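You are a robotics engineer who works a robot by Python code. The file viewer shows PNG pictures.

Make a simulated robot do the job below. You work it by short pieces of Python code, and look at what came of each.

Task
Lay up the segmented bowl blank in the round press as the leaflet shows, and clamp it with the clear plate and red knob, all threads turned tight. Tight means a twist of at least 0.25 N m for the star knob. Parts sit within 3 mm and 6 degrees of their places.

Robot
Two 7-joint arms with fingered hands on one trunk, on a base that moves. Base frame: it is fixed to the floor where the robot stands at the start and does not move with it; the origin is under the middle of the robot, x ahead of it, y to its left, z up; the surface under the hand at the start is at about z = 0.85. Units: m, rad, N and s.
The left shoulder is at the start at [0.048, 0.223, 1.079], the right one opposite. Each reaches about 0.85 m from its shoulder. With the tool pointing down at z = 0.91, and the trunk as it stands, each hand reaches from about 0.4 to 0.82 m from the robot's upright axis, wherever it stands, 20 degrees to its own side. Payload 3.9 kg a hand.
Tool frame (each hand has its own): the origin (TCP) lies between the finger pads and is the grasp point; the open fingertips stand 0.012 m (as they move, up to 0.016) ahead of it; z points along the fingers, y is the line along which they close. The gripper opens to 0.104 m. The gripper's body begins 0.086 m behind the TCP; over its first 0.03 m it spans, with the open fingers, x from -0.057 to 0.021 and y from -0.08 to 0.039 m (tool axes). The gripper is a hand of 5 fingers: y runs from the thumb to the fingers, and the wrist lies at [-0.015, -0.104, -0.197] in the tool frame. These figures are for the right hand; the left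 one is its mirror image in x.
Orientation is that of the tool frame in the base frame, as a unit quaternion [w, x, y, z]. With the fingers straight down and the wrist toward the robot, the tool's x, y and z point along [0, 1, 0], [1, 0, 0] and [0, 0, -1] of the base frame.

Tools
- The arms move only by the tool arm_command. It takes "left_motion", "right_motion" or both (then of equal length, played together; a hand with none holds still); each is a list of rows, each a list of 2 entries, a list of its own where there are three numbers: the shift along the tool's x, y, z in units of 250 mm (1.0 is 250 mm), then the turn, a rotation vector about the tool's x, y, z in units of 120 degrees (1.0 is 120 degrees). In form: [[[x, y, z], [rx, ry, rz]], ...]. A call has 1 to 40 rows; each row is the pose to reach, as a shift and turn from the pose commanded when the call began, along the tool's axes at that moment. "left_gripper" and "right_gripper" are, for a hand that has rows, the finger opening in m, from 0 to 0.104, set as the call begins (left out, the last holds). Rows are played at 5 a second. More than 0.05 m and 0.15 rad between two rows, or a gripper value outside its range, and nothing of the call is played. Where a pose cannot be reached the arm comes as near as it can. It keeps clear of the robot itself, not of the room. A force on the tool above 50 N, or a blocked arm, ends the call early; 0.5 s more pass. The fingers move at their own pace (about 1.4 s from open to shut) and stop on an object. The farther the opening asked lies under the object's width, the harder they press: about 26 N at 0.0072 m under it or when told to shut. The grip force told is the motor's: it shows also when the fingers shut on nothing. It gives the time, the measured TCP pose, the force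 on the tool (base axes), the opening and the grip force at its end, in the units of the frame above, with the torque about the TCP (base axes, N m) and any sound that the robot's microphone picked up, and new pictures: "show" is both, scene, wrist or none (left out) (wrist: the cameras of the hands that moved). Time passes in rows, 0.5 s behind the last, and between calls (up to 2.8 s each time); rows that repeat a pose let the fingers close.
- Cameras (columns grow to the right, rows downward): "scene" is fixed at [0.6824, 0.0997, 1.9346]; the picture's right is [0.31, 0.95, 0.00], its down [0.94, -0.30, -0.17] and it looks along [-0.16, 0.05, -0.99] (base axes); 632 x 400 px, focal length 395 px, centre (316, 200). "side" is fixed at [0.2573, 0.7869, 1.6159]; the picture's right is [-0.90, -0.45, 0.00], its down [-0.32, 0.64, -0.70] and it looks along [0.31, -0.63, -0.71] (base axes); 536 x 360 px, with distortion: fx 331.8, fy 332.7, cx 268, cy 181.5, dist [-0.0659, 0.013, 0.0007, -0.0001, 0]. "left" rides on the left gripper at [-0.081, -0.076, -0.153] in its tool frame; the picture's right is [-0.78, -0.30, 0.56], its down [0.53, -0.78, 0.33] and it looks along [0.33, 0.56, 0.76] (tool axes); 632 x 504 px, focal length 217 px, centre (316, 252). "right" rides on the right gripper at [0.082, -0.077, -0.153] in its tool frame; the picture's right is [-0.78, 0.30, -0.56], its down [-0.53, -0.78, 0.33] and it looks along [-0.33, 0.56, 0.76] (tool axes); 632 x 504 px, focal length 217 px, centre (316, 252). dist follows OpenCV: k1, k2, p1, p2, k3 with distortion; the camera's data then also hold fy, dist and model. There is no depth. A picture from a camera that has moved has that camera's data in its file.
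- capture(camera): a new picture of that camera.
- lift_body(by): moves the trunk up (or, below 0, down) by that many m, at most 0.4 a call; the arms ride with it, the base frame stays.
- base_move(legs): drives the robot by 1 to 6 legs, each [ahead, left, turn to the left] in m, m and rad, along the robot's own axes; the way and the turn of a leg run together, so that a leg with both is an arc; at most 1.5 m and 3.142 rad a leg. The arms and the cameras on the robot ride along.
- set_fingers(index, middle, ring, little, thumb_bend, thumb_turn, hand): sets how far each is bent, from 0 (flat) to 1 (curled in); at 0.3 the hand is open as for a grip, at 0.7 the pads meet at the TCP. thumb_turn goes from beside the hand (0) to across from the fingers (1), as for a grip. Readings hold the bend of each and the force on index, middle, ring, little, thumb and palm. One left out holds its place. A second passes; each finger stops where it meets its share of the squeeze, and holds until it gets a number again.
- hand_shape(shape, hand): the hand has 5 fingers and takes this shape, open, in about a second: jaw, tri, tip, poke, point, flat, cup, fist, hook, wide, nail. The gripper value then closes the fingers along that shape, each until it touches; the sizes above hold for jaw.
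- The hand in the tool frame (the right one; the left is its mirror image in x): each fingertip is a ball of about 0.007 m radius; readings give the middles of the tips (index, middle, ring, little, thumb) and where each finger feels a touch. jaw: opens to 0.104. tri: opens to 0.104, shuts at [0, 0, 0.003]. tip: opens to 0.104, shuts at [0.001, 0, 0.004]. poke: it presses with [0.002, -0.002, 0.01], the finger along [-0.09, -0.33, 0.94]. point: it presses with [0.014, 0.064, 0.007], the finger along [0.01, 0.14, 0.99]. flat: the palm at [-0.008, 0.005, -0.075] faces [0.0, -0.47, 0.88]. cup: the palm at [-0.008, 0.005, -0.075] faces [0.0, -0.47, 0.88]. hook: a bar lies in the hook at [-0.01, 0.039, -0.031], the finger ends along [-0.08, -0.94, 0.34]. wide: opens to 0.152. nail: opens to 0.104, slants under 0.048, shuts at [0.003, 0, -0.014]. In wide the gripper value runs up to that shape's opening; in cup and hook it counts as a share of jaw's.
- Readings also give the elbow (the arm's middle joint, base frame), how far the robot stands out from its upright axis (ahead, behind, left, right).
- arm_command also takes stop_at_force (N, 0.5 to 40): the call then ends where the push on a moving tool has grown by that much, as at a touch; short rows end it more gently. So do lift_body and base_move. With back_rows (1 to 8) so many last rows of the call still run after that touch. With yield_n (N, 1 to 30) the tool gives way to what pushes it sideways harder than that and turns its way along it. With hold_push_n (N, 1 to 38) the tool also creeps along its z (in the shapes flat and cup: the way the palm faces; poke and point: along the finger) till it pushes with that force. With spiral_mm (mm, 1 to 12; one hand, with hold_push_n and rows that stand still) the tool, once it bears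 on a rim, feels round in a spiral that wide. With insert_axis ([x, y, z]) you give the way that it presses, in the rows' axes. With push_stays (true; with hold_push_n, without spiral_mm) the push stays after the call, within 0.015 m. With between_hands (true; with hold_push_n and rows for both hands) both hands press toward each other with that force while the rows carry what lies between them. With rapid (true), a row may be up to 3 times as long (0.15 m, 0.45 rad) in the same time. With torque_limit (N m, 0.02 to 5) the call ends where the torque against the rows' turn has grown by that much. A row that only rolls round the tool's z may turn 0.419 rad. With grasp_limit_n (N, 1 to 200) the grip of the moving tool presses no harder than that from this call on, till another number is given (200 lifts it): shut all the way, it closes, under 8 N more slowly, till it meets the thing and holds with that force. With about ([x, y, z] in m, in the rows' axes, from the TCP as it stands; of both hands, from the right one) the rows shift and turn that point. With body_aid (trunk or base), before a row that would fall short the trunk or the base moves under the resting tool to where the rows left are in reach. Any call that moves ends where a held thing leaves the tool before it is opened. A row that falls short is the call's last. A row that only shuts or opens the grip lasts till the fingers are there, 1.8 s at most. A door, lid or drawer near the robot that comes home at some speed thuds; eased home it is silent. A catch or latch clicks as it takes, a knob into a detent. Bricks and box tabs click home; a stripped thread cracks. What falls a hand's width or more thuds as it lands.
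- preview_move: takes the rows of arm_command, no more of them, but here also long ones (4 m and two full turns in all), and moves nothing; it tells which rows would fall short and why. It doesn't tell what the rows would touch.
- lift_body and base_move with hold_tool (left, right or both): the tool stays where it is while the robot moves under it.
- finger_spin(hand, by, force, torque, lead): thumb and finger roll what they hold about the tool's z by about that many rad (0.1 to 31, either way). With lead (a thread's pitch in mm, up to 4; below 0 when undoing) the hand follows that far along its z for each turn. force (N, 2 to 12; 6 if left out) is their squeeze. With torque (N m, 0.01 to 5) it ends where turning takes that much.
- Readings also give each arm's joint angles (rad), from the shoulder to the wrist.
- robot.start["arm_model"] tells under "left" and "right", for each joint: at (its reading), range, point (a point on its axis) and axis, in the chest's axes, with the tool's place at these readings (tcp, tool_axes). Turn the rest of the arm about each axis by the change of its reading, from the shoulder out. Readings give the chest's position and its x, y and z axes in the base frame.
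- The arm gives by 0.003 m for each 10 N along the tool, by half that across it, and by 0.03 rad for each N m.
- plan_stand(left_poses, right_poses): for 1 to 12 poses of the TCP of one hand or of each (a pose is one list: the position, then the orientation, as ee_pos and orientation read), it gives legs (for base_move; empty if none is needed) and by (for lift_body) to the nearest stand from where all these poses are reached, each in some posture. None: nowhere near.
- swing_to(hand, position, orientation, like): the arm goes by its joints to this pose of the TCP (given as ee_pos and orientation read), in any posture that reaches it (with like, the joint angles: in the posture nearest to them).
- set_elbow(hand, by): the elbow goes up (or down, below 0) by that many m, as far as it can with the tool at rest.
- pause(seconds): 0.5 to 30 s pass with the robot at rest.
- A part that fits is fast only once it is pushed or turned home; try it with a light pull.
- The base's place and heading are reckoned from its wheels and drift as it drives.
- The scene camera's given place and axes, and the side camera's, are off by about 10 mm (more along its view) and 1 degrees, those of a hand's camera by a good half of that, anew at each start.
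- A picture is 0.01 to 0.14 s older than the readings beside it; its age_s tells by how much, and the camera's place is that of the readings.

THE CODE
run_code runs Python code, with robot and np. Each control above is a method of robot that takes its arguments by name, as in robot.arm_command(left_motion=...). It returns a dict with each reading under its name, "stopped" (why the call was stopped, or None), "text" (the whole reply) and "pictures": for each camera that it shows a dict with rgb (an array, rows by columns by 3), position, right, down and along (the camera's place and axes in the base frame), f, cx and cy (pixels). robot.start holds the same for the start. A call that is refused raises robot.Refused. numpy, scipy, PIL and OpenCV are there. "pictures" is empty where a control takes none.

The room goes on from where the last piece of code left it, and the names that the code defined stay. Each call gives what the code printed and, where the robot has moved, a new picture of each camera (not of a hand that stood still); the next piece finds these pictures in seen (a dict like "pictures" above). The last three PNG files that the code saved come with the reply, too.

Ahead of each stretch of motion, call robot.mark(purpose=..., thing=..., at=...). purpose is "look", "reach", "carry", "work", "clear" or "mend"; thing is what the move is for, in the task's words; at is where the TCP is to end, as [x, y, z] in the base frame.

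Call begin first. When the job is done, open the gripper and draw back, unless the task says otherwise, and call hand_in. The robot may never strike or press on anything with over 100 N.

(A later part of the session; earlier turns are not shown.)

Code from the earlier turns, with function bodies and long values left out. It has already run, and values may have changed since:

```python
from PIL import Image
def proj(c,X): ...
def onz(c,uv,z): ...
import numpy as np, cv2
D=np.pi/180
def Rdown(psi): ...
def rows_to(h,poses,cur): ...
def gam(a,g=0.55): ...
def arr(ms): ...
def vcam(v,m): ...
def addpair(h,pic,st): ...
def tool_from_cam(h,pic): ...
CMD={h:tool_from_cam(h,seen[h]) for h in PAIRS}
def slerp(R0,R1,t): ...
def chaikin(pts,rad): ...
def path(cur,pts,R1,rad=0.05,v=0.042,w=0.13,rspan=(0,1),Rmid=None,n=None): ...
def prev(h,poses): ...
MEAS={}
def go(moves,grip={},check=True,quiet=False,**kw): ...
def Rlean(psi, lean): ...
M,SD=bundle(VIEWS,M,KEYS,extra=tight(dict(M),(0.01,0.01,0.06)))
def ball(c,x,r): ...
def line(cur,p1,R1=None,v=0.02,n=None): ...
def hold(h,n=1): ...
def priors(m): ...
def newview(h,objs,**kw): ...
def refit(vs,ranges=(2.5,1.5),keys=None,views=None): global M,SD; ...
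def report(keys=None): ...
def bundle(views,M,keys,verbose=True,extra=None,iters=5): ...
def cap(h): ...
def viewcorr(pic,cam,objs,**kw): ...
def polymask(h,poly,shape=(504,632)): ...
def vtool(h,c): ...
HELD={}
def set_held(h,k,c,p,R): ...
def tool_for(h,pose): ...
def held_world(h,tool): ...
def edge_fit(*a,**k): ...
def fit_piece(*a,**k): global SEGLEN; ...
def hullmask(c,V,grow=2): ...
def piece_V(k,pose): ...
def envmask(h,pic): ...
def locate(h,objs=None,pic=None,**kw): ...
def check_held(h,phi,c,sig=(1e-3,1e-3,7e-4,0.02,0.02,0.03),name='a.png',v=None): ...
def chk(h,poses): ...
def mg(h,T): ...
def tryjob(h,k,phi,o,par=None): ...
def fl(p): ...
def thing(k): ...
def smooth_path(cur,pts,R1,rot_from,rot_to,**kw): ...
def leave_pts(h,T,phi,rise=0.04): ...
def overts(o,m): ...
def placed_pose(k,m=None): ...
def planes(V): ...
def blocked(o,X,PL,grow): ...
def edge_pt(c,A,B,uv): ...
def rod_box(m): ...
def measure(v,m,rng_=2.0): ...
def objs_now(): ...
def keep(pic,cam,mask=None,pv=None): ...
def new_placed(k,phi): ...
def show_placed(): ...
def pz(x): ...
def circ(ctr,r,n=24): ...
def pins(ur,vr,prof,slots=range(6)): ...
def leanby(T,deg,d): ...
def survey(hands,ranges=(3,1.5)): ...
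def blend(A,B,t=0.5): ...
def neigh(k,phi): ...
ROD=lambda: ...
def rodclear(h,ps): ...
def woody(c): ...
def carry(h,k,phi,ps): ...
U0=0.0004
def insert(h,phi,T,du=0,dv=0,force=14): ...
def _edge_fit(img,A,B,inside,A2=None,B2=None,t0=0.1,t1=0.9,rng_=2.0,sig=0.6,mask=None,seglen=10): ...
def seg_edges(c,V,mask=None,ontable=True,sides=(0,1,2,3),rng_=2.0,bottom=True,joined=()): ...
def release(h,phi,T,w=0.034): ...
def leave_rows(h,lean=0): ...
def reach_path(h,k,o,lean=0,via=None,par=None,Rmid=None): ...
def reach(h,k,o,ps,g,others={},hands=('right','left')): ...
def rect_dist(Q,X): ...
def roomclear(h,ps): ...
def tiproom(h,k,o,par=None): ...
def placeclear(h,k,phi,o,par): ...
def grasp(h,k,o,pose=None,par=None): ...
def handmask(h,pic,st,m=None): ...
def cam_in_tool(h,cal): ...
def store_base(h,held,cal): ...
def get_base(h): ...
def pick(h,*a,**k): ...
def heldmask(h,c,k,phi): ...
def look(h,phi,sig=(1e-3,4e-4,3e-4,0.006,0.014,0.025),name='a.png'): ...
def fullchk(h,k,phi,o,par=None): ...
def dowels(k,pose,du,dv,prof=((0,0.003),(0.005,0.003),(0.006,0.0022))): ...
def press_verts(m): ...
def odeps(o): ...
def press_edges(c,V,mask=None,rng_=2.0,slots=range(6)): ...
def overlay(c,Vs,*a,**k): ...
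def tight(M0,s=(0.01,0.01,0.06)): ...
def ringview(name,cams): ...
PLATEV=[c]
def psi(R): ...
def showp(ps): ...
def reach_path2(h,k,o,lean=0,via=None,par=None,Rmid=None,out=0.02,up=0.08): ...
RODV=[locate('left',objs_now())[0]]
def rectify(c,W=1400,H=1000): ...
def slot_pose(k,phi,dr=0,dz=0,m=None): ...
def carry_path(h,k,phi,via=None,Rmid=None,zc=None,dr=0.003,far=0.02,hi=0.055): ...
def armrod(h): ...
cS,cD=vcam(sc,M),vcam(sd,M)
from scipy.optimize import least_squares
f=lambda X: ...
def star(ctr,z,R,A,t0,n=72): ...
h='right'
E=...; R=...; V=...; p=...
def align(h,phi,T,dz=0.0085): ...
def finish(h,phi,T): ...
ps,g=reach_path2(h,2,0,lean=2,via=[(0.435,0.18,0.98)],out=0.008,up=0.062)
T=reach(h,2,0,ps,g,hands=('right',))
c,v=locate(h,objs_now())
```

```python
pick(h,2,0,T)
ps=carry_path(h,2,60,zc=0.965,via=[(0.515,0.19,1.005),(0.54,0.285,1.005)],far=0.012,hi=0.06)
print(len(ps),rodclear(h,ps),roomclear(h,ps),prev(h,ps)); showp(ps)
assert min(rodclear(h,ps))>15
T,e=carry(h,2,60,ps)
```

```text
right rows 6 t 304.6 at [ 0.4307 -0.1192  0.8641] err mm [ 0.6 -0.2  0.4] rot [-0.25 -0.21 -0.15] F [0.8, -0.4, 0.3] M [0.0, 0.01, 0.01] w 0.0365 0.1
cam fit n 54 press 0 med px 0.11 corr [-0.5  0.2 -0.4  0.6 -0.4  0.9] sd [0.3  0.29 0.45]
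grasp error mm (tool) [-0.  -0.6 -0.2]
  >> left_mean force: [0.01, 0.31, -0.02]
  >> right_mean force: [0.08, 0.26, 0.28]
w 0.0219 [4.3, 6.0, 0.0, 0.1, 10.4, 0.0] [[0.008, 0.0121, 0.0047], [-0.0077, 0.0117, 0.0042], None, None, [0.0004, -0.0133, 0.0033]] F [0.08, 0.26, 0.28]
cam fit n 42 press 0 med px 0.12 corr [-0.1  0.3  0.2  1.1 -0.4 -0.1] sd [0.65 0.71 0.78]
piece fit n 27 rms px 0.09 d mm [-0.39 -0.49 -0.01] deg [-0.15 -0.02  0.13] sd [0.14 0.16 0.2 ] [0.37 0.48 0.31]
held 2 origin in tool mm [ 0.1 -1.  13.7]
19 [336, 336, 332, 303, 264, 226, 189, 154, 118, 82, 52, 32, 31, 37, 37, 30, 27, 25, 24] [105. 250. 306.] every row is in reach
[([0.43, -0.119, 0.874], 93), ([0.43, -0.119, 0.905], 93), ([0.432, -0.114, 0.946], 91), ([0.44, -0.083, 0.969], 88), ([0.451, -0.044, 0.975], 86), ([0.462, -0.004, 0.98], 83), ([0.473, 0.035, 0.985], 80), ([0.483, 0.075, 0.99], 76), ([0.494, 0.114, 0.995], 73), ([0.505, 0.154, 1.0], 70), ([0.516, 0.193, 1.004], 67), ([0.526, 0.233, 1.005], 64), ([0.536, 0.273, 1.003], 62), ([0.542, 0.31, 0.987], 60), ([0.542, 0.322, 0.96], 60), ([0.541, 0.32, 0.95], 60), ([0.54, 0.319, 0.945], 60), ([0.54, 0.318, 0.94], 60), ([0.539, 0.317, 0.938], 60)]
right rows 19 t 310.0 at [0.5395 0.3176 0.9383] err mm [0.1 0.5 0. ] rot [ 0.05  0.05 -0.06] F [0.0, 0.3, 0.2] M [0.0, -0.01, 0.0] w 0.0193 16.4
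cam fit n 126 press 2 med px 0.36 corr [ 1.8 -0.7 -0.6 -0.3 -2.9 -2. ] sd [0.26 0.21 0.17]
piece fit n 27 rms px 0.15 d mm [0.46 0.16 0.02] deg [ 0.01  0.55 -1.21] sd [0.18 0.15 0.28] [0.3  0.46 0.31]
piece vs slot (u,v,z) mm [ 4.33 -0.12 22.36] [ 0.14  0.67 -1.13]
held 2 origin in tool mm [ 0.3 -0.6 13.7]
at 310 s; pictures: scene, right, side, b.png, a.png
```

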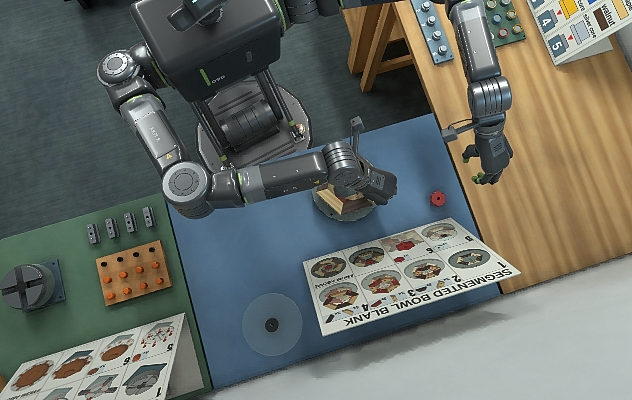

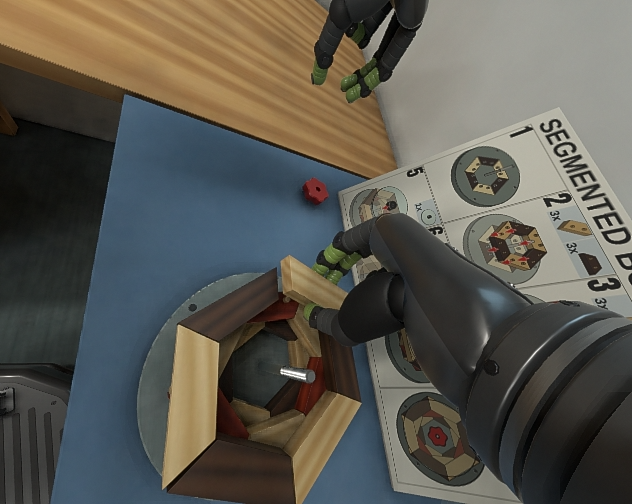

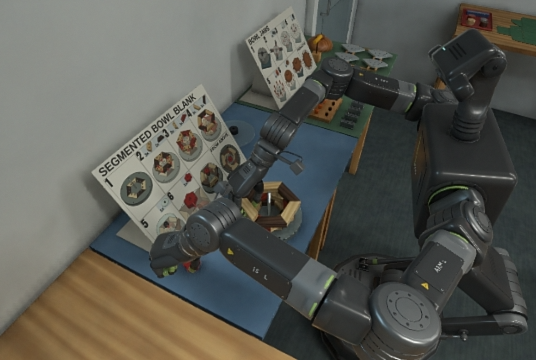

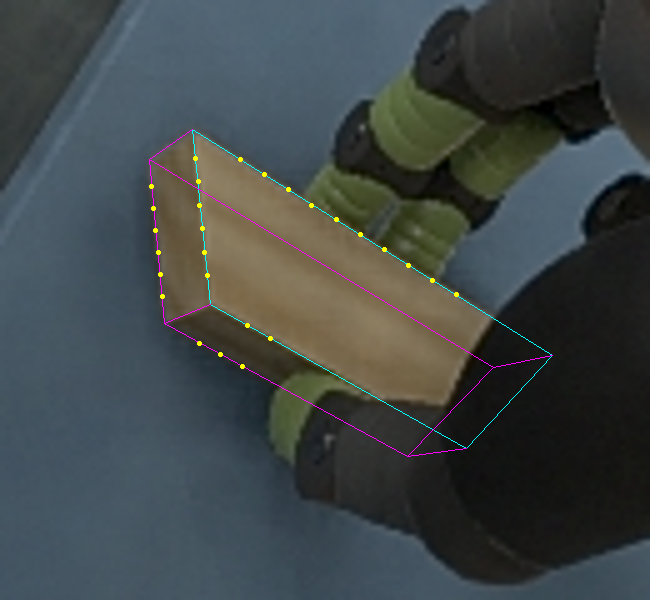

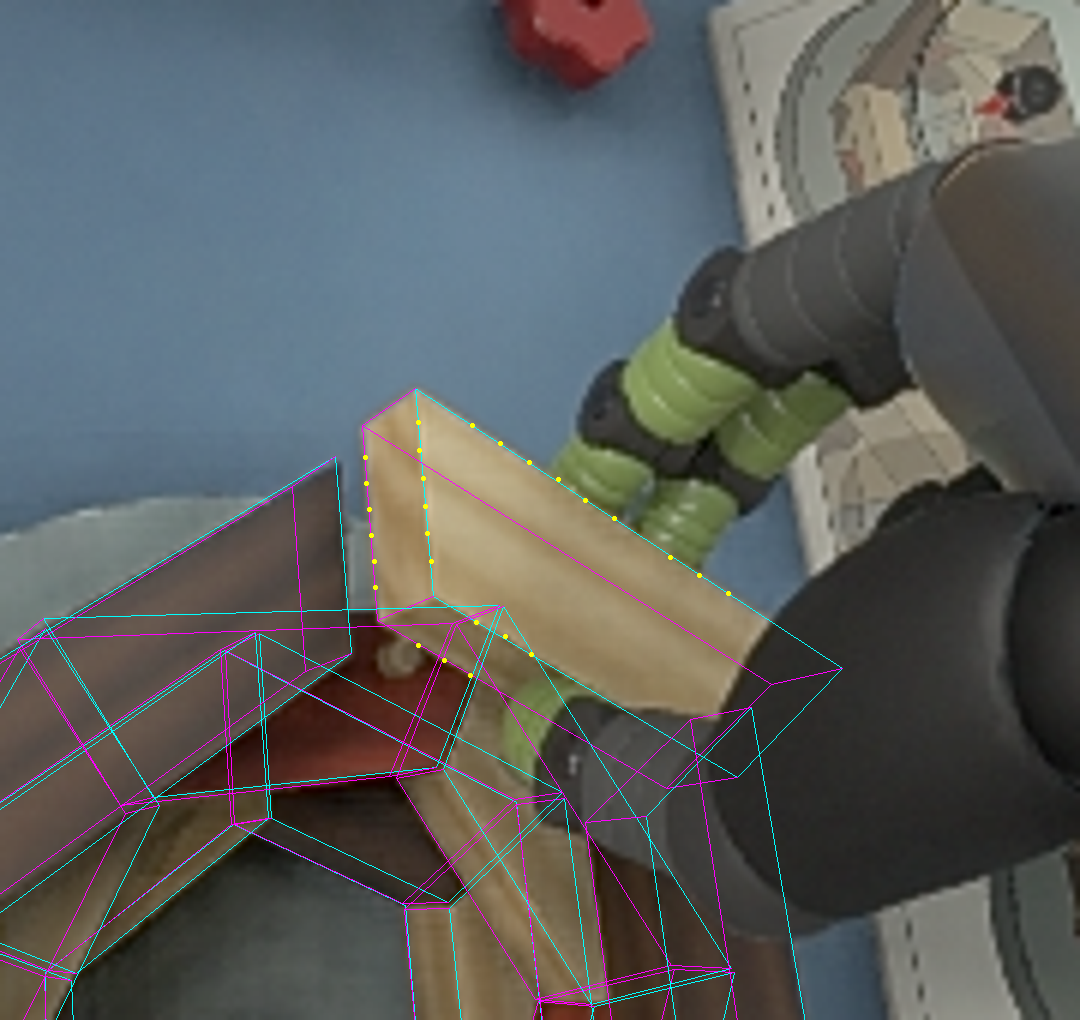

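```python
vs=survey(['right'])
T,e=look(h,60); RODV.append(locate(h,objs_now())[0])
```

```text
n 6350 median px 0.099 rms 0.224
placed #8 at 240: u 0.0 v 0.1 z 0.3 mm yaw 1.5 deg sd [0.  0.1 0.1]
placed #11 at 180: u -0.2 v 0.5 z 0.1 mm yaw 1.5 deg sd [0.  0.1 0.1]
placed #3 at 0: u -0.1 v -0.2 z 0.2 mm yaw 0.3 deg sd [0.1 0.1 0.1]
placed #14 at 60: u 0.2 v 0.2 z 0.2 mm yaw 0.1 deg sd [0.1 0.1 0.1]
placed #17 at 300: u -0.0 v 0.0 z -0.1 mm yaw 0.1 deg sd [0.1 0.2 0.1]
placed #5 at 120: u 0.2 v 0.0 z 0.2 mm yaw 0.5 deg sd [0.1 0.2 0.1]
placed #13 at 210: u 0.2 v -0.8 z 0.9 mm yaw 1.1 deg sd [0.1 0.1 0.1]
placed #15 at 270: u 0.1 v 0.2 z 0.9 mm yaw 1.0 deg sd [0.1 0.1 0.1]
placed #18 at 90: u 0.3 v 1.0 z 0.9 mm yaw -0.9 deg sd [0.1 0.1 0.1]
placed #4 at 150: u -0.2 v 0.1 z 0.9 mm yaw 0.1 deg sd [0.1 0.1 0.1]
placed #7 at 330: u -0.2 v -0.1 z 0.6 mm yaw -0.2 deg sd [0.2 0.2 0.1]
placed #1 at 30: u -0.6 v 0.2 z 0.8 mm yaw 0.0 deg sd [0.1 0.1 0.1]
placed #16 at 300: u 0.1 v 0.1 z 0.9 mm yaw 0.6 deg sd [0.1 0.1 0.1]
placed #9 at 120: u 0.0 v 0.0 z 1.1 mm yaw -1.3 deg sd [0.1 0.1 0.1]
placed #10 at 0: u -0.8 v -0.2 z 1.2 mm yaw -0.0 deg sd [0.1 0.2 0.1]
placed #6 at 240: u -0.4 v -0.0 z 0.9 mm yaw 0.7 deg sd [0.1 0.1 0.1]
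placed #12 at 180: u 0.4 v -0.6 z 1.5 mm yaw -2.2 deg sd [0.1 0.1 0.2]
cam fit n 124 press 2 med px 0.20 corr [ 2.   0.2 -0.8  3.3 -4.5 -1.4] sd [0.21 0.2  0.17]
piece fit n 27 rms px 0.15 d mm [0.46 0.15 0.02] deg [-0.02  0.51 -1.26] sd [0.18 0.15 0.28] [0.3  0.46 0.31]
piece vs slot (u,v,z) mm [ 4.2  -0.22 22.35] [ 0.28  0.51 -1.05]
held 2 origin in tool mm [ 0.2 -0.6 13.6]
cam fit n 126 press 2 med px 0.19 corr [ 2.   0.2 -0.8  3.4 -4.4 -1.4] sd [0.21 0.2  0.17]
at 310 s; pictures: c.png, a.png
```

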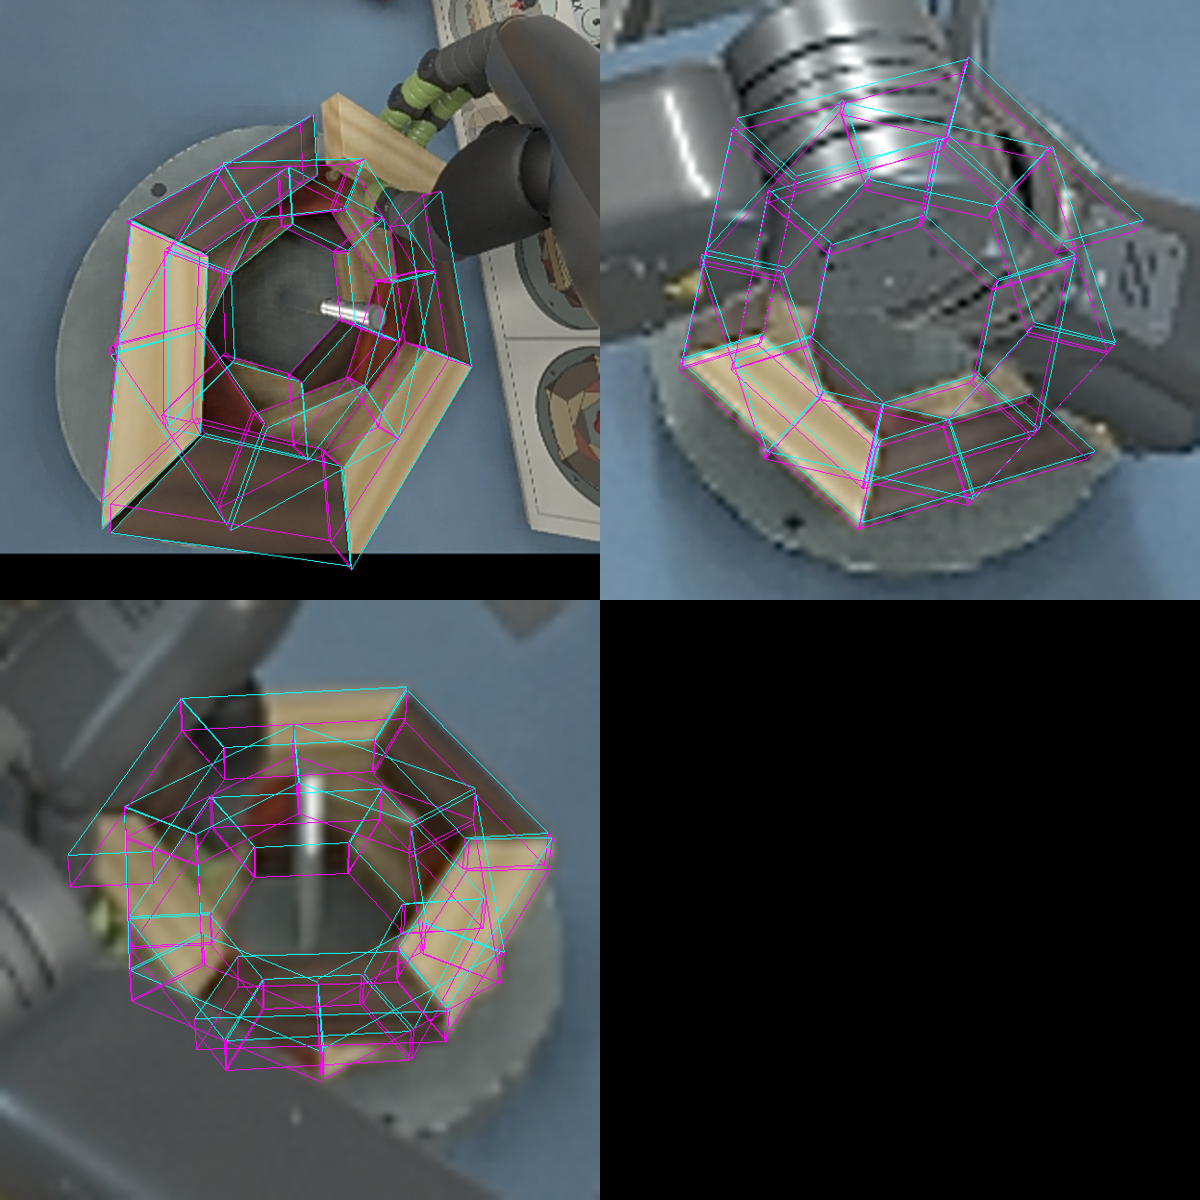

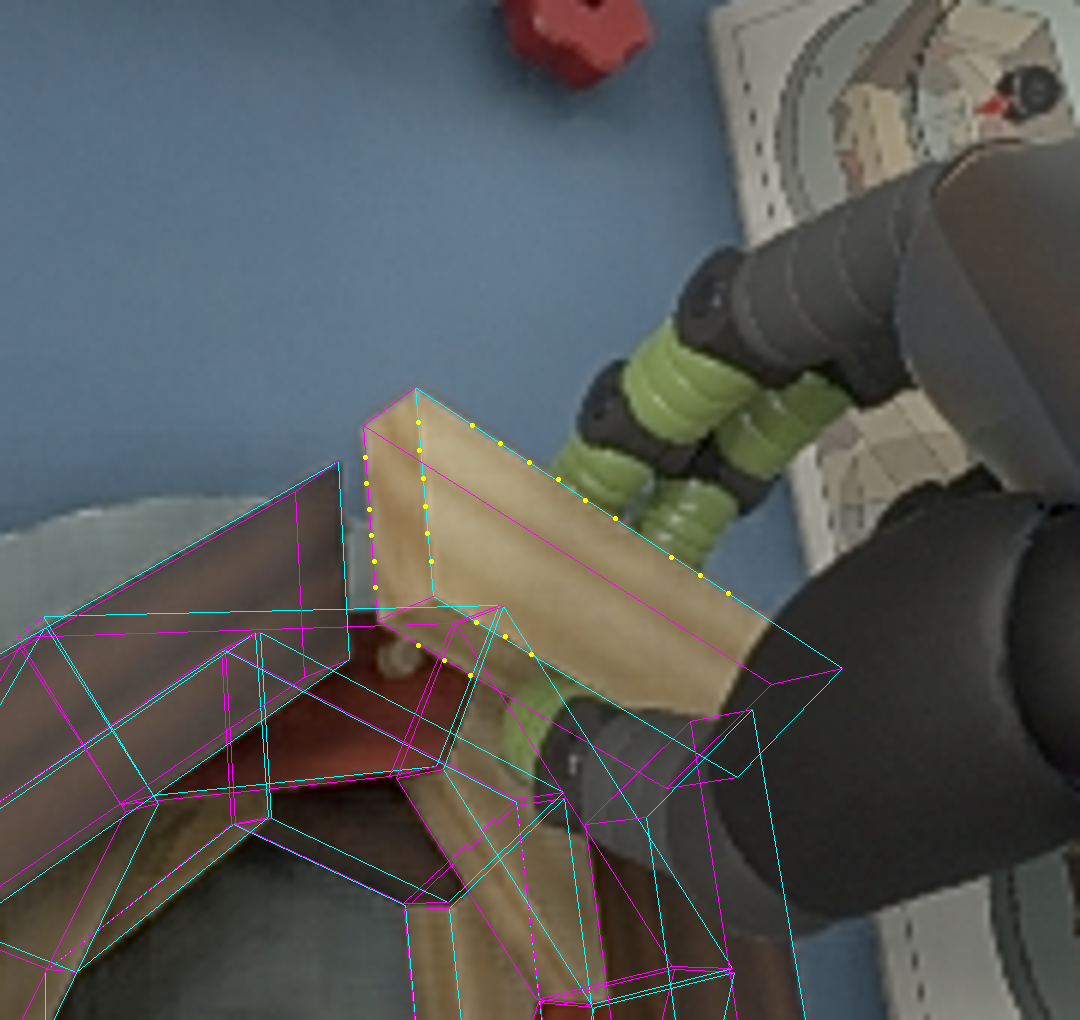

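```python
T,ok=finish(h,60,T)
RODV.append(locate(h,objs_now())[0])
```

```text
right rows 6 t 311.5 at [0.5386 0.3135 0.9261] err mm [ 0.7 -0.9  0.3] rot [-0.02 -0.28 -0.5 ] F [0.2, -0.1, -0.2] M [0.0, 0.02, -0.01] w 0.0193 15.8
[7.1, 9.0, 0.1, 0.0, 16.1, 0.1] [[0.0088, 0.0122, 0.0038], [-0.0074, 0.0119, 0.0042], None, None, [0.0012, -0.0131, 0.0028]]
cam fit n 119 press 0 med px 0.27 corr [ 0.2 -0.6 -0.7  3.9 -2.3  3.1] sd [0.19 0.2  0.17]
piece fit n 24 rms px 0.13 d mm [0.42 0.08 0.06] deg [ 0.04  0.65 -1.24] sd [0.17 0.18 0.27] [0.32 0.43 0.31]
piece vs slot (u,v,z) mm [0.61 0.03 9.59] [ 0.07 -0.14 -0.45]
held 2 origin in tool mm [ 0.1 -0.7 13.5]
right rows 7 t 313.0 at [0.5377 0.315  0.9173] err mm [-0.   0.5  1.3] rot [ 0.07 -0.24  0.04] F [0.1, 0.5, 3.9] M [0.0, -0.03, 0.0] w 0.0188 16.3
[8.8, 8.0, 0.1, 0.1, 16.3, 0.0] [[0.0093, 0.013, 0.0038], [-0.0087, 0.012, 0.0043], None, None, [0.0011, -0.0139, 0.0036]] F slot [0.4826 0.1645 3.9   ]
cam fit n 110 press 0 med px 0.30 corr [ 0.7  0.4 -0.6  1.5 -4.2  1. ] sd [0.17 0.2  0.17]
piece fit n 21 rms px 0.12 d mm [0.7  0.17 0.09] deg [ 0.47  0.87 -3.17] sd [0.28 0.35 0.48] [0.9  0.49 0.58]
piece vs slot (u,v,z) mm [0.66 0.73 0.44] [ 0.51  0.1  -1.8 ]
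held 2 origin in tool mm [ 0.3 -0.4 13.5]
open 0.0337 [0.1, 0.0, 0.1, 0.0, 0.0, 0.0] None F [0.9, -0.2, 0.6]
cam fit n 117 press 0 med px 0.32 corr [ 0.5 -0.   1.1 -0.6 -3.7 -0.2] sd [0.16 0.19 0.17]
piece fit n 24 rms px 0.10 d mm [0.76 0.17 0.14] deg [ 0.17  0.06 -1.32] sd [0.3  0.38 0.5 ] [1.1  0.46 0.68]
tips in piece [[24.1, 9.2, 8.4], [25.4, -8.3, 7.5], [-24.7, -1.7, 8.4]] dy 0.5
cam fit n 123 press 0 med px 0.36 corr [ 0.3 -0.5  1.6 -4.1 -4.4 -3.2] sd [0.16 0.18 0.15]
at 316 s; pictures: scene, right, side, a.png
```

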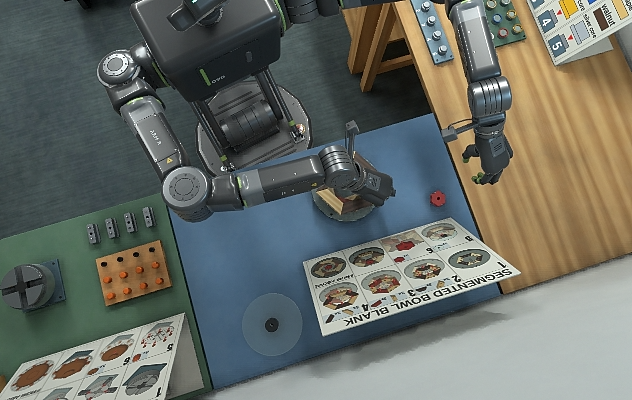

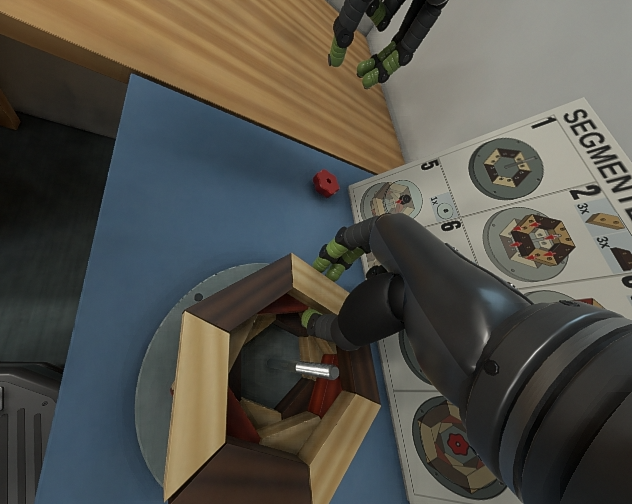

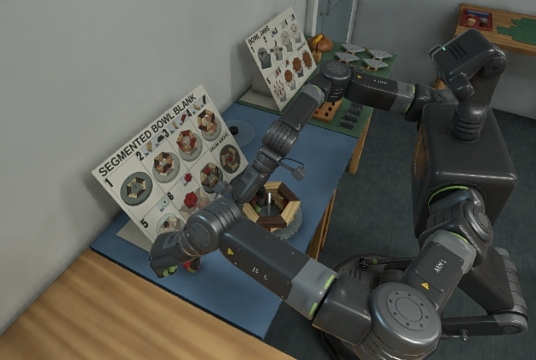

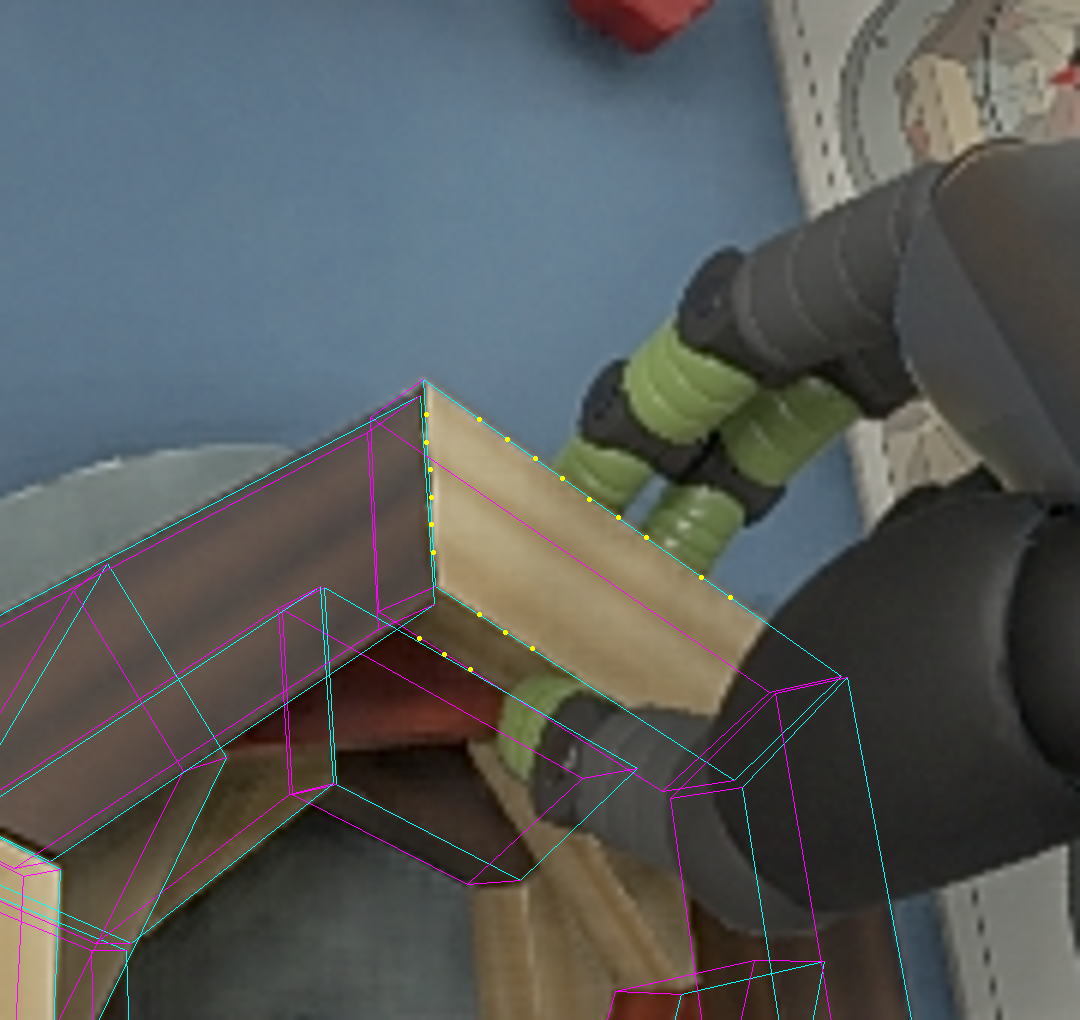

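```python
def crops(cams,X,rad,name,n=600,g=0.6):
    ims=[]; boxes=[]
    for c in cams:
        u=proj(c,X); dist=np.linalg.norm(X-c['position']); r_=int(rad/dist*c['f'])+2
        box=(int(u[0])-r_,int(u[1])-r_,int(u[0])+r_,int(u[1])+r_); boxes.append(box)
        ims.append(np.array(Image.fromarray(gam(c['rgb'],g)).crop(box).resize((n,n),Image.BICUBIC)))
    while len(ims)%2: ims.append(ims[0]*0)
    Image.fromarray(np.vstack([np.hstack(ims[i:i+2]) for i in range(0,len(ims),2)])).save(name); print(boxes); return boxes
print(len(PLATEV),len(RODV))
PCAMS=[PLATEV[0],PLATEV[1],RODV[4],cS]
bx=crops(PCAMS,np.array([0.80,-0.04,0.866]),0.045,'a.png')
RC=[RODV[0],RODV[1],RODV[3],RODV[-1]]
bx2=crops(RC,np.r_[ROD(),0.955],0.022,'b.png')
```

```text
3 8
[(172, 392, 274, 494), (171, 396, 287, 512), (221, 150, 263, 192), (252, 310, 288, 346)]
[(233, 345, 305, 417), (316, 42, 362, 88), (326, 330, 394, 398), (293, 337, 361, 405)]
at 316 s; pictures: a.png, b.png
```

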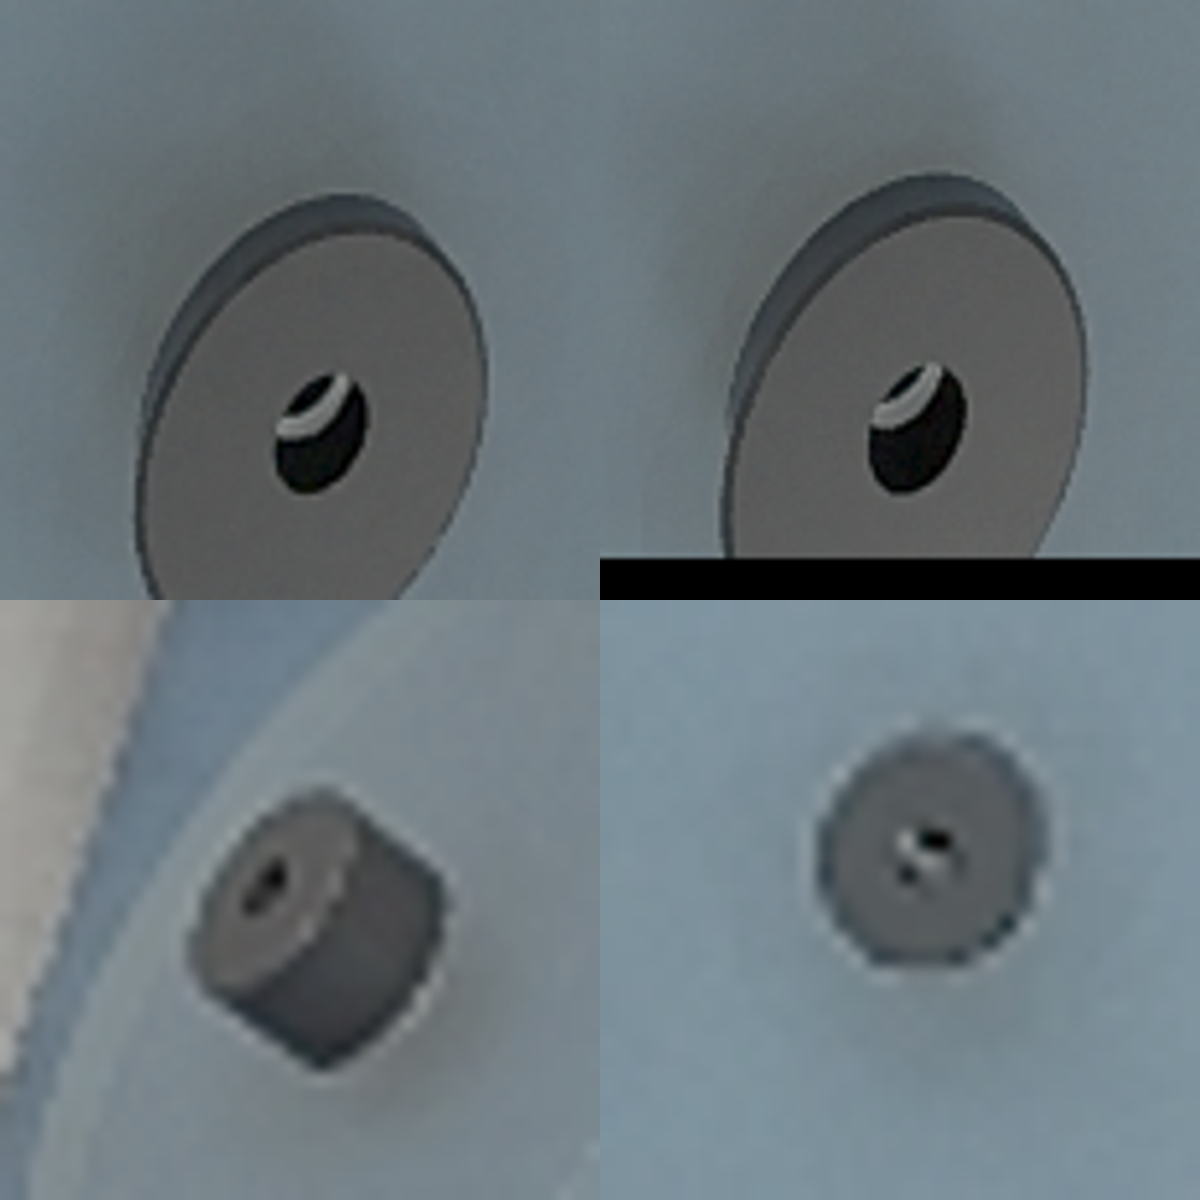

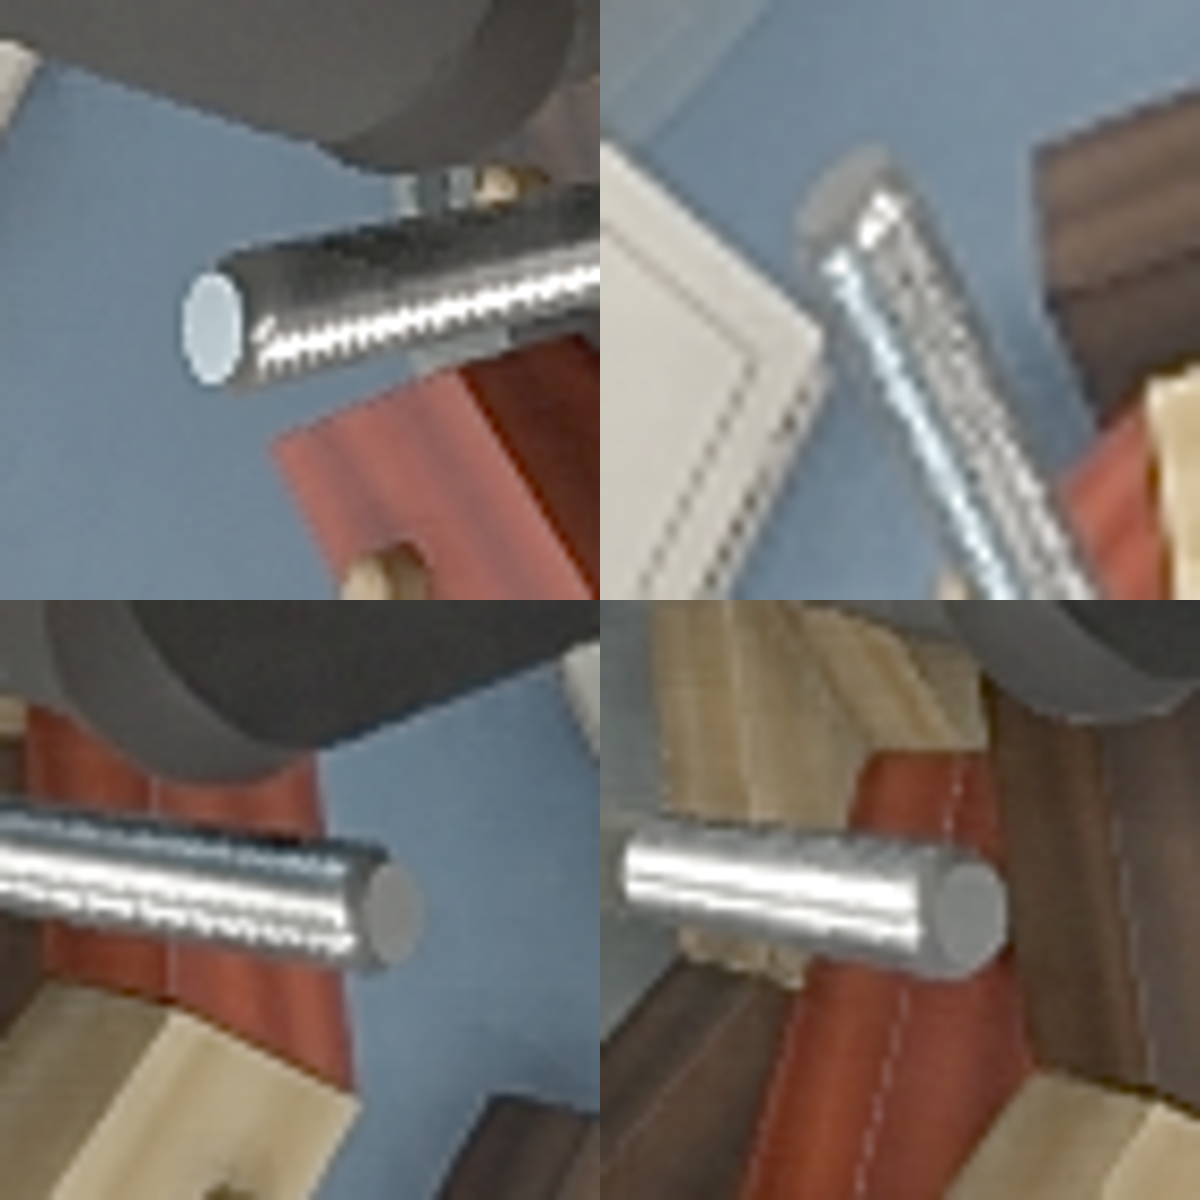

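```python
def unb(b,xy,n=600): return np.array([b[0]+xy[0]*(b[2]-b[0])/n,b[1]+xy[1]*(b[3]-b[1])/n])
def trif(cams,uv,X0):
    s=least_squares(lambda X:np.concatenate([proj(c,X)-u for c,u in zip(cams,uv)]),X0); print(s.x,s.fun.round(2)); return s.x
RT=trif(RC,[unb(b,p) for b,p in zip(bx2,[(213,328),(243,192),(394,310),(371,311)])],np.r_[ROD(),0.96]); print(ROD(),M['press'])
HT=trif(PCAMS,[unb(b,p) for b,p in zip(bx,[(322,433),(317,428),(265,287),(328,258)])],np.array([0.8,-0.04,0.875]))
c=PCAMS[0]
for nm,pts in dict(hole=[(322,375),(368,415),(308,494),(276,450)],rim=[(360,233),(487,380),(145,500),(420,575)]).items():
    X=onz(c,np.array([unb(bx[0],p) for p in pts]),HT[2]); print(nm,np.linalg.norm(X[:,:2]-HT[:2],axis=1).round(4))
ims=[]
for c in PCAMS[:3]+[RODV[5]]:
    Vs=[circ(HT,0.018),circ(HT,0.0045),circ(np.r_[HT[:2],0.8553],0.018),circ(np.r_[HT[:2],0.8553],0.08,72),circ(np.r_[HT[:2],0.8503],0.08,72)]
    U=proj(c,Vs[3]); cx,cy=(U.min(0)+U.max(0))/2; r_=int((U.max(0)-U.min(0)).max()/2)+5
    ims.append(np.array(overlay(c,Vs,(int(cx)-r_,int(cy)-r_,int(cx)+r_,int(cy)+r_),max(1,int(np.ceil(700/(2*r_)))),None).resize((700,700),Image.BICUBIC)))
Image.fromarray(np.vstack([np.hstack(ims[:2]),np.hstack(ims[2:])])).save('a.png')
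```

```text
[0.5063 0.2602 0.9621] [-0.46 -0.32 -0.03  0.05 -0.21  0.3  -0.31 -0.14]
[0.5061 0.2601] [ 0.5061  0.2601 -0.0023  0.0178  0.0658  0.0359  0.096 ]
[ 0.7941 -0.0342  0.8759] [-0.41 -1.51  0.33  1.26  0.22  0.24 -0.41  0.16]
hole [0.0039 0.0047 0.0052 0.0042]
rim [0.0153 0.0169 0.0157 0.0174]
at 316 s; pictures: a.png
```

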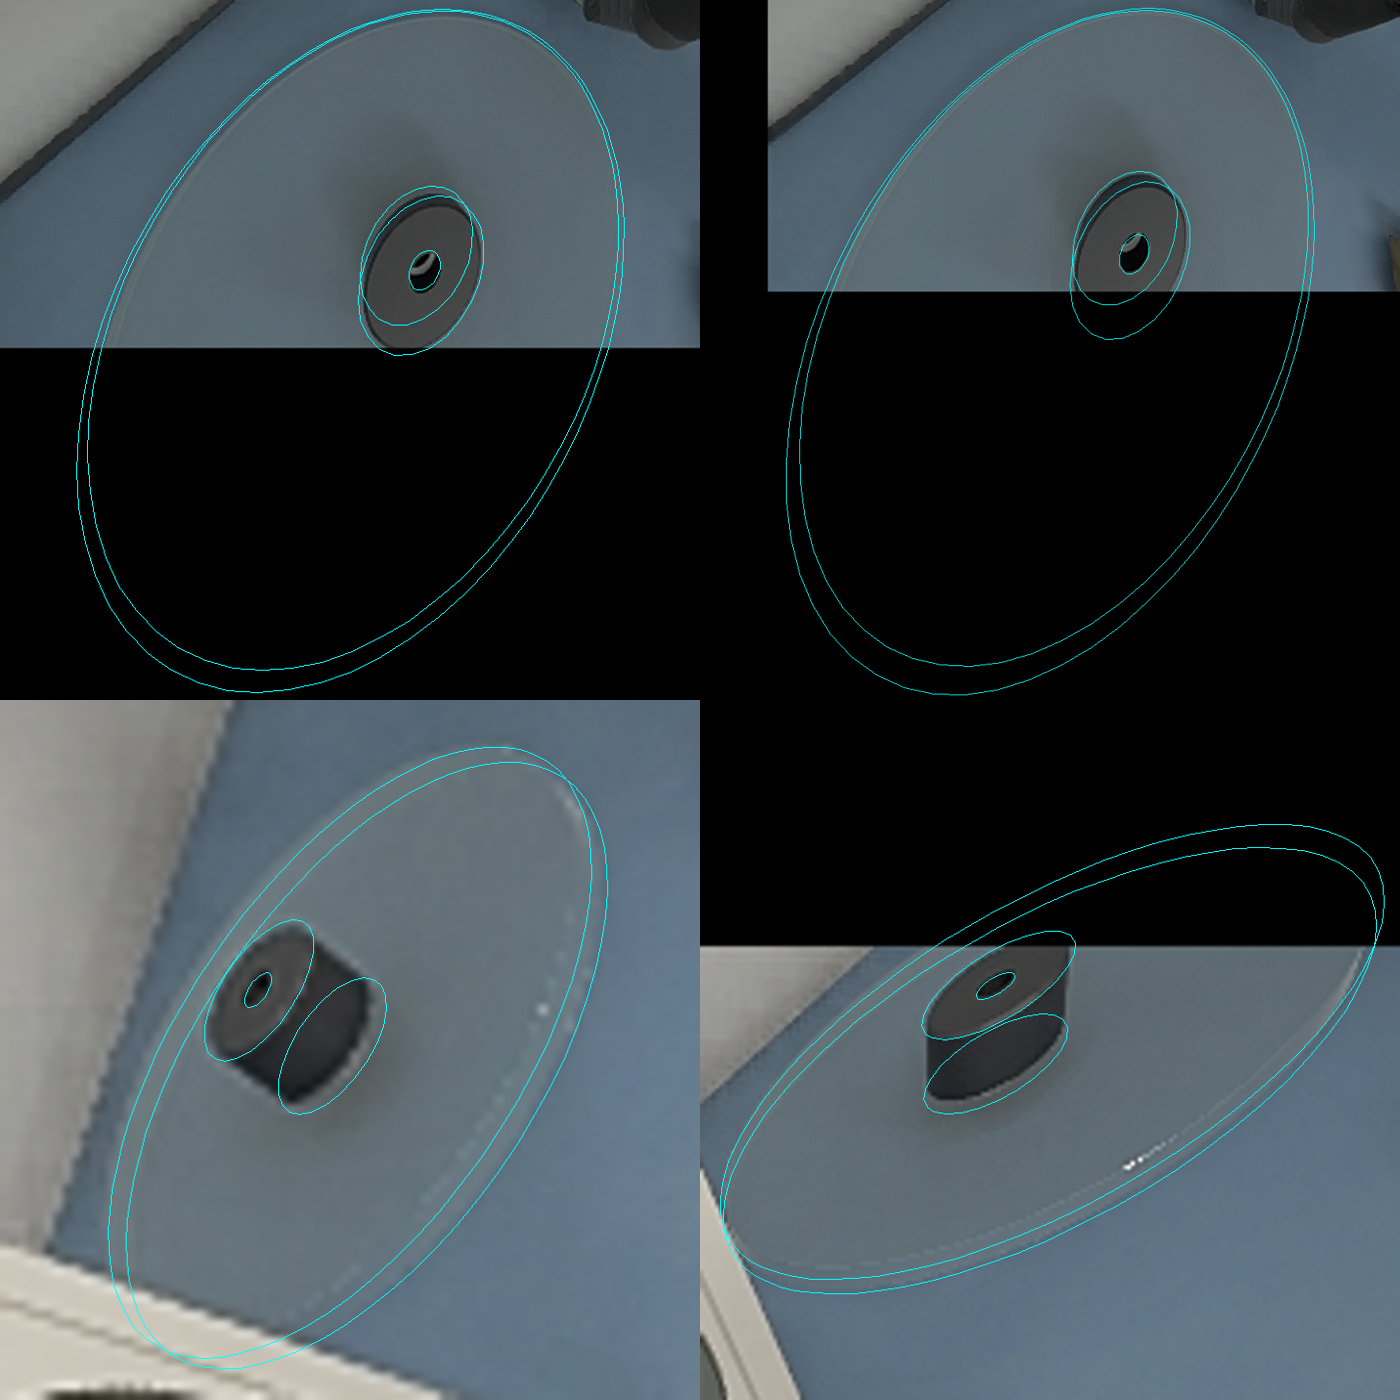

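```python
h='right'
ZP=0.8725
gP=(np.r_[HT[:2],ZP],Rdown(30*D))
ps,pts=leave_rows(h,0)
ps+=smooth_path(ps[-1],[pts[0],CMD[h][0]+[0.004,0.0,0.082],(0.575,0.19,1.0),(0.665,0.0,0.975),gP[0]+[0,0,0.07],gP[0]+[0,0,0.034]],gP[1],0.08,0.03,rad=0.04)
ps+=[(gP[0]+[0,0,0.029],gP[1])]
print(len(ps),rodclear(h,ps),roomclear(h,ps),prev(h,ps+[gP])); showp(ps)
gQ=(np.r_[RT[:2],0.995],Rdown(35*D))
pc_=path(gP,[gP[0]+[0,0,0.07],(0.65,-0.025,0.985),(0.54,0.13,1.005),gQ[0]+[0,0,0.01],gQ[0]-[0,0,0.05]],gQ[1],rad=0.05)
print(robot.preview_move(right_motion=rows_to(h,ps[::2]+[gP]+pc_,CMD[h]))['text'][:300])
```

```text
19 [15, 18, 22, 33, 40, 47, 67, 93, 127, 164, 203, 243, 273, 286, 299, 315, 314, 310, 309] [ 55. 124.  62.] every row is in reach
[([0.538, 0.315, 0.92], 61), ([0.538, 0.315, 0.927], 61), ([0.538, 0.316, 0.937], 61), ([0.54, 0.317, 0.967], 61), ([0.546, 0.299, 0.997], 61), ([0.556, 0.26, 1.0], 59), ([0.567, 0.221, 1.0], 57), ([0.58, 0.182, 0.998], 54), ([0.596, 0.145, 0.994], 51), ([0.613, 0.109, 0.989], 48), ([0.63, 0.073, 0.985], 44), ([0.648, 0.037, 0.98], 41), ([0.672, 0.005, 0.973], 38), ([0.707, -0.011, 0.964], 35), ([0.745, -0.021, 0.955], 32), ([0.782, -0.031, 0.942], 30), ([0.794, -0.034, 0.917], 30), ([0.794, -0.034, 0.907], 30), ([0.794, -0.034, 0.902], 30)]
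every row is in reach
right fingertips at the last pose, as now bent (base frame): [[0.521, 0.281, 0.94], [0.532, 0.266, 0.94], [0.515, 0.235, 1.001], [0.521, 0.225, 1.006], [0.486, 0.245, 0.941]]
at 316 s; pictures: scene, side
```

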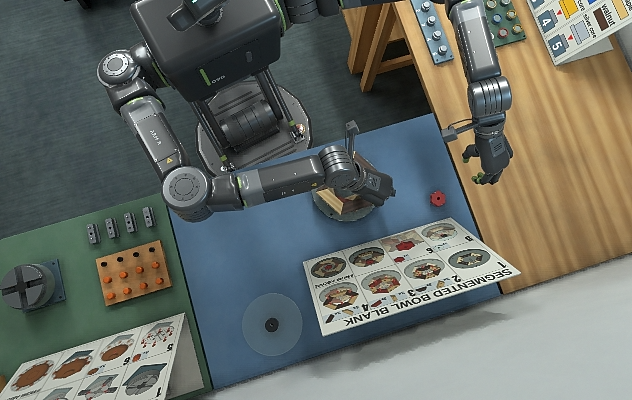

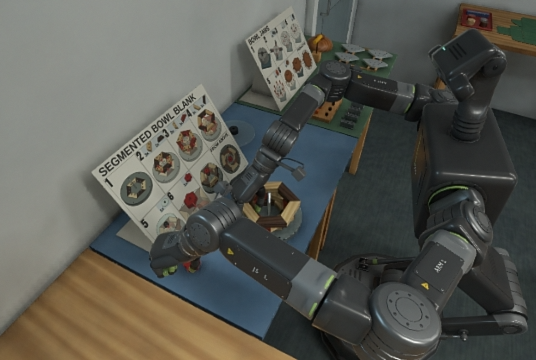

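```python
robot.mark(purpose='reach',thing='clear plate',at=fl(gP[0]))
r=go({h:ps},{h:0.046})
vs=survey(['right']); c=vcam(vs[0],M); T=vtool(h,c); PLATEV.append(c)
print('tool by vision',T[0],'meas',MEAS[h][0],r['right_fingertips'])
overlay(c,[circ(HT,0.017),circ(HT,0.0045),circ(np.r_[HT[:2],0.8583],0.017)],(250,240,390,360),7,'a.png')
```

```text
right rows 19 t 319.8 at [ 0.7953 -0.0343  0.9005] err mm [ 1.2 -0.  -1. ] rot [-0.31  0.03  0.49] F [0.3, 0.0, -0.7] M [0.04, -0.02, 0.02] w 0.0442 0.0
n 6415 median px 0.098 rms 0.225
placed #8 at 240: u 0.0 v 0.1 z 0.3 mm yaw 1.5 deg sd [0.  0.1 0.1]
placed #11 at 180: u -0.2 v 0.5 z 0.1 mm yaw 1.5 deg sd [0.  0.1 0.1]
placed #3 at 0: u -0.1 v -0.2 z 0.2 mm yaw 0.3 deg sd [0.1 0.1 0.1]
placed #14 at 60: u 0.2 v 0.2 z 0.2 mm yaw 0.1 deg sd [0.1 0.1 0.1]
placed #17 at 300: u -0.0 v 0.0 z -0.1 mm yaw 0.1 deg sd [0.1 0.2 0.1]
placed #5 at 120: u 0.2 v 0.0 z 0.2 mm yaw 0.5 deg sd [0.1 0.2 0.1]
placed #13 at 210: u 0.2 v -0.8 z 0.9 mm yaw 1.1 deg sd [0.1 0.1 0.1]
placed #15 at 270: u 0.1 v 0.2 z 0.9 mm yaw 1.0 deg sd [0.1 0.1 0.1]
placed #18 at 90: u 0.3 v 1.0 z 0.9 mm yaw -0.9 deg sd [0.1 0.1 0.1]
placed #4 at 150: u -0.2 v 0.1 z 0.9 mm yaw 0.2 deg sd [0.1 0.1 0.1]
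placed #7 at 330: u -0.2 v -0.1 z 0.6 mm yaw -0.2 deg sd [0.2 0.2 0.1]
placed #1 at 30: u -0.6 v 0.2 z 0.8 mm yaw 0.0 deg sd [0.1 0.1 0.1]
placed #16 at 300: u 0.1 v 0.1 z 0.9 mm yaw 0.6 deg sd [0.1 0.1 0.1]
placed #9 at 120: u 0.1 v -0.1 z 1.1 mm yaw -1.4 deg sd [0.1 0.1 0.1]
placed #10 at 0: u -0.8 v -0.1 z 1.1 mm yaw -0.1 deg sd [0.1 0.2 0.1]
placed #6 at 240: u -0.4 v -0.2 z 0.9 mm yaw 0.7 deg sd [0.1 0.1 0.1]
placed #12 at 180: u 0.4 v -0.7 z 1.5 mm yaw -2.3 deg sd [0.1 0.1 0.2]
placed #2 at 60: u 0.7 v 0.1 z 0.9 mm yaw -0.9 deg sd [0.2 0.5 0.5]
tool by vision [ 0.7953 -0.0343  0.9005] meas [ 0.7953 -0.0343  0.9005] [[0.0096, 0.0305, 0.0043], [-0.0077, 0.0303, 0.0039], [-0.0253, -0.0075, -0.0558], [-0.0367, -0.0077, -0.0612], [0.0004, -0.0305, 0.0031]]
at 320 s; pictures: scene, right, side, c.png, a.png
```

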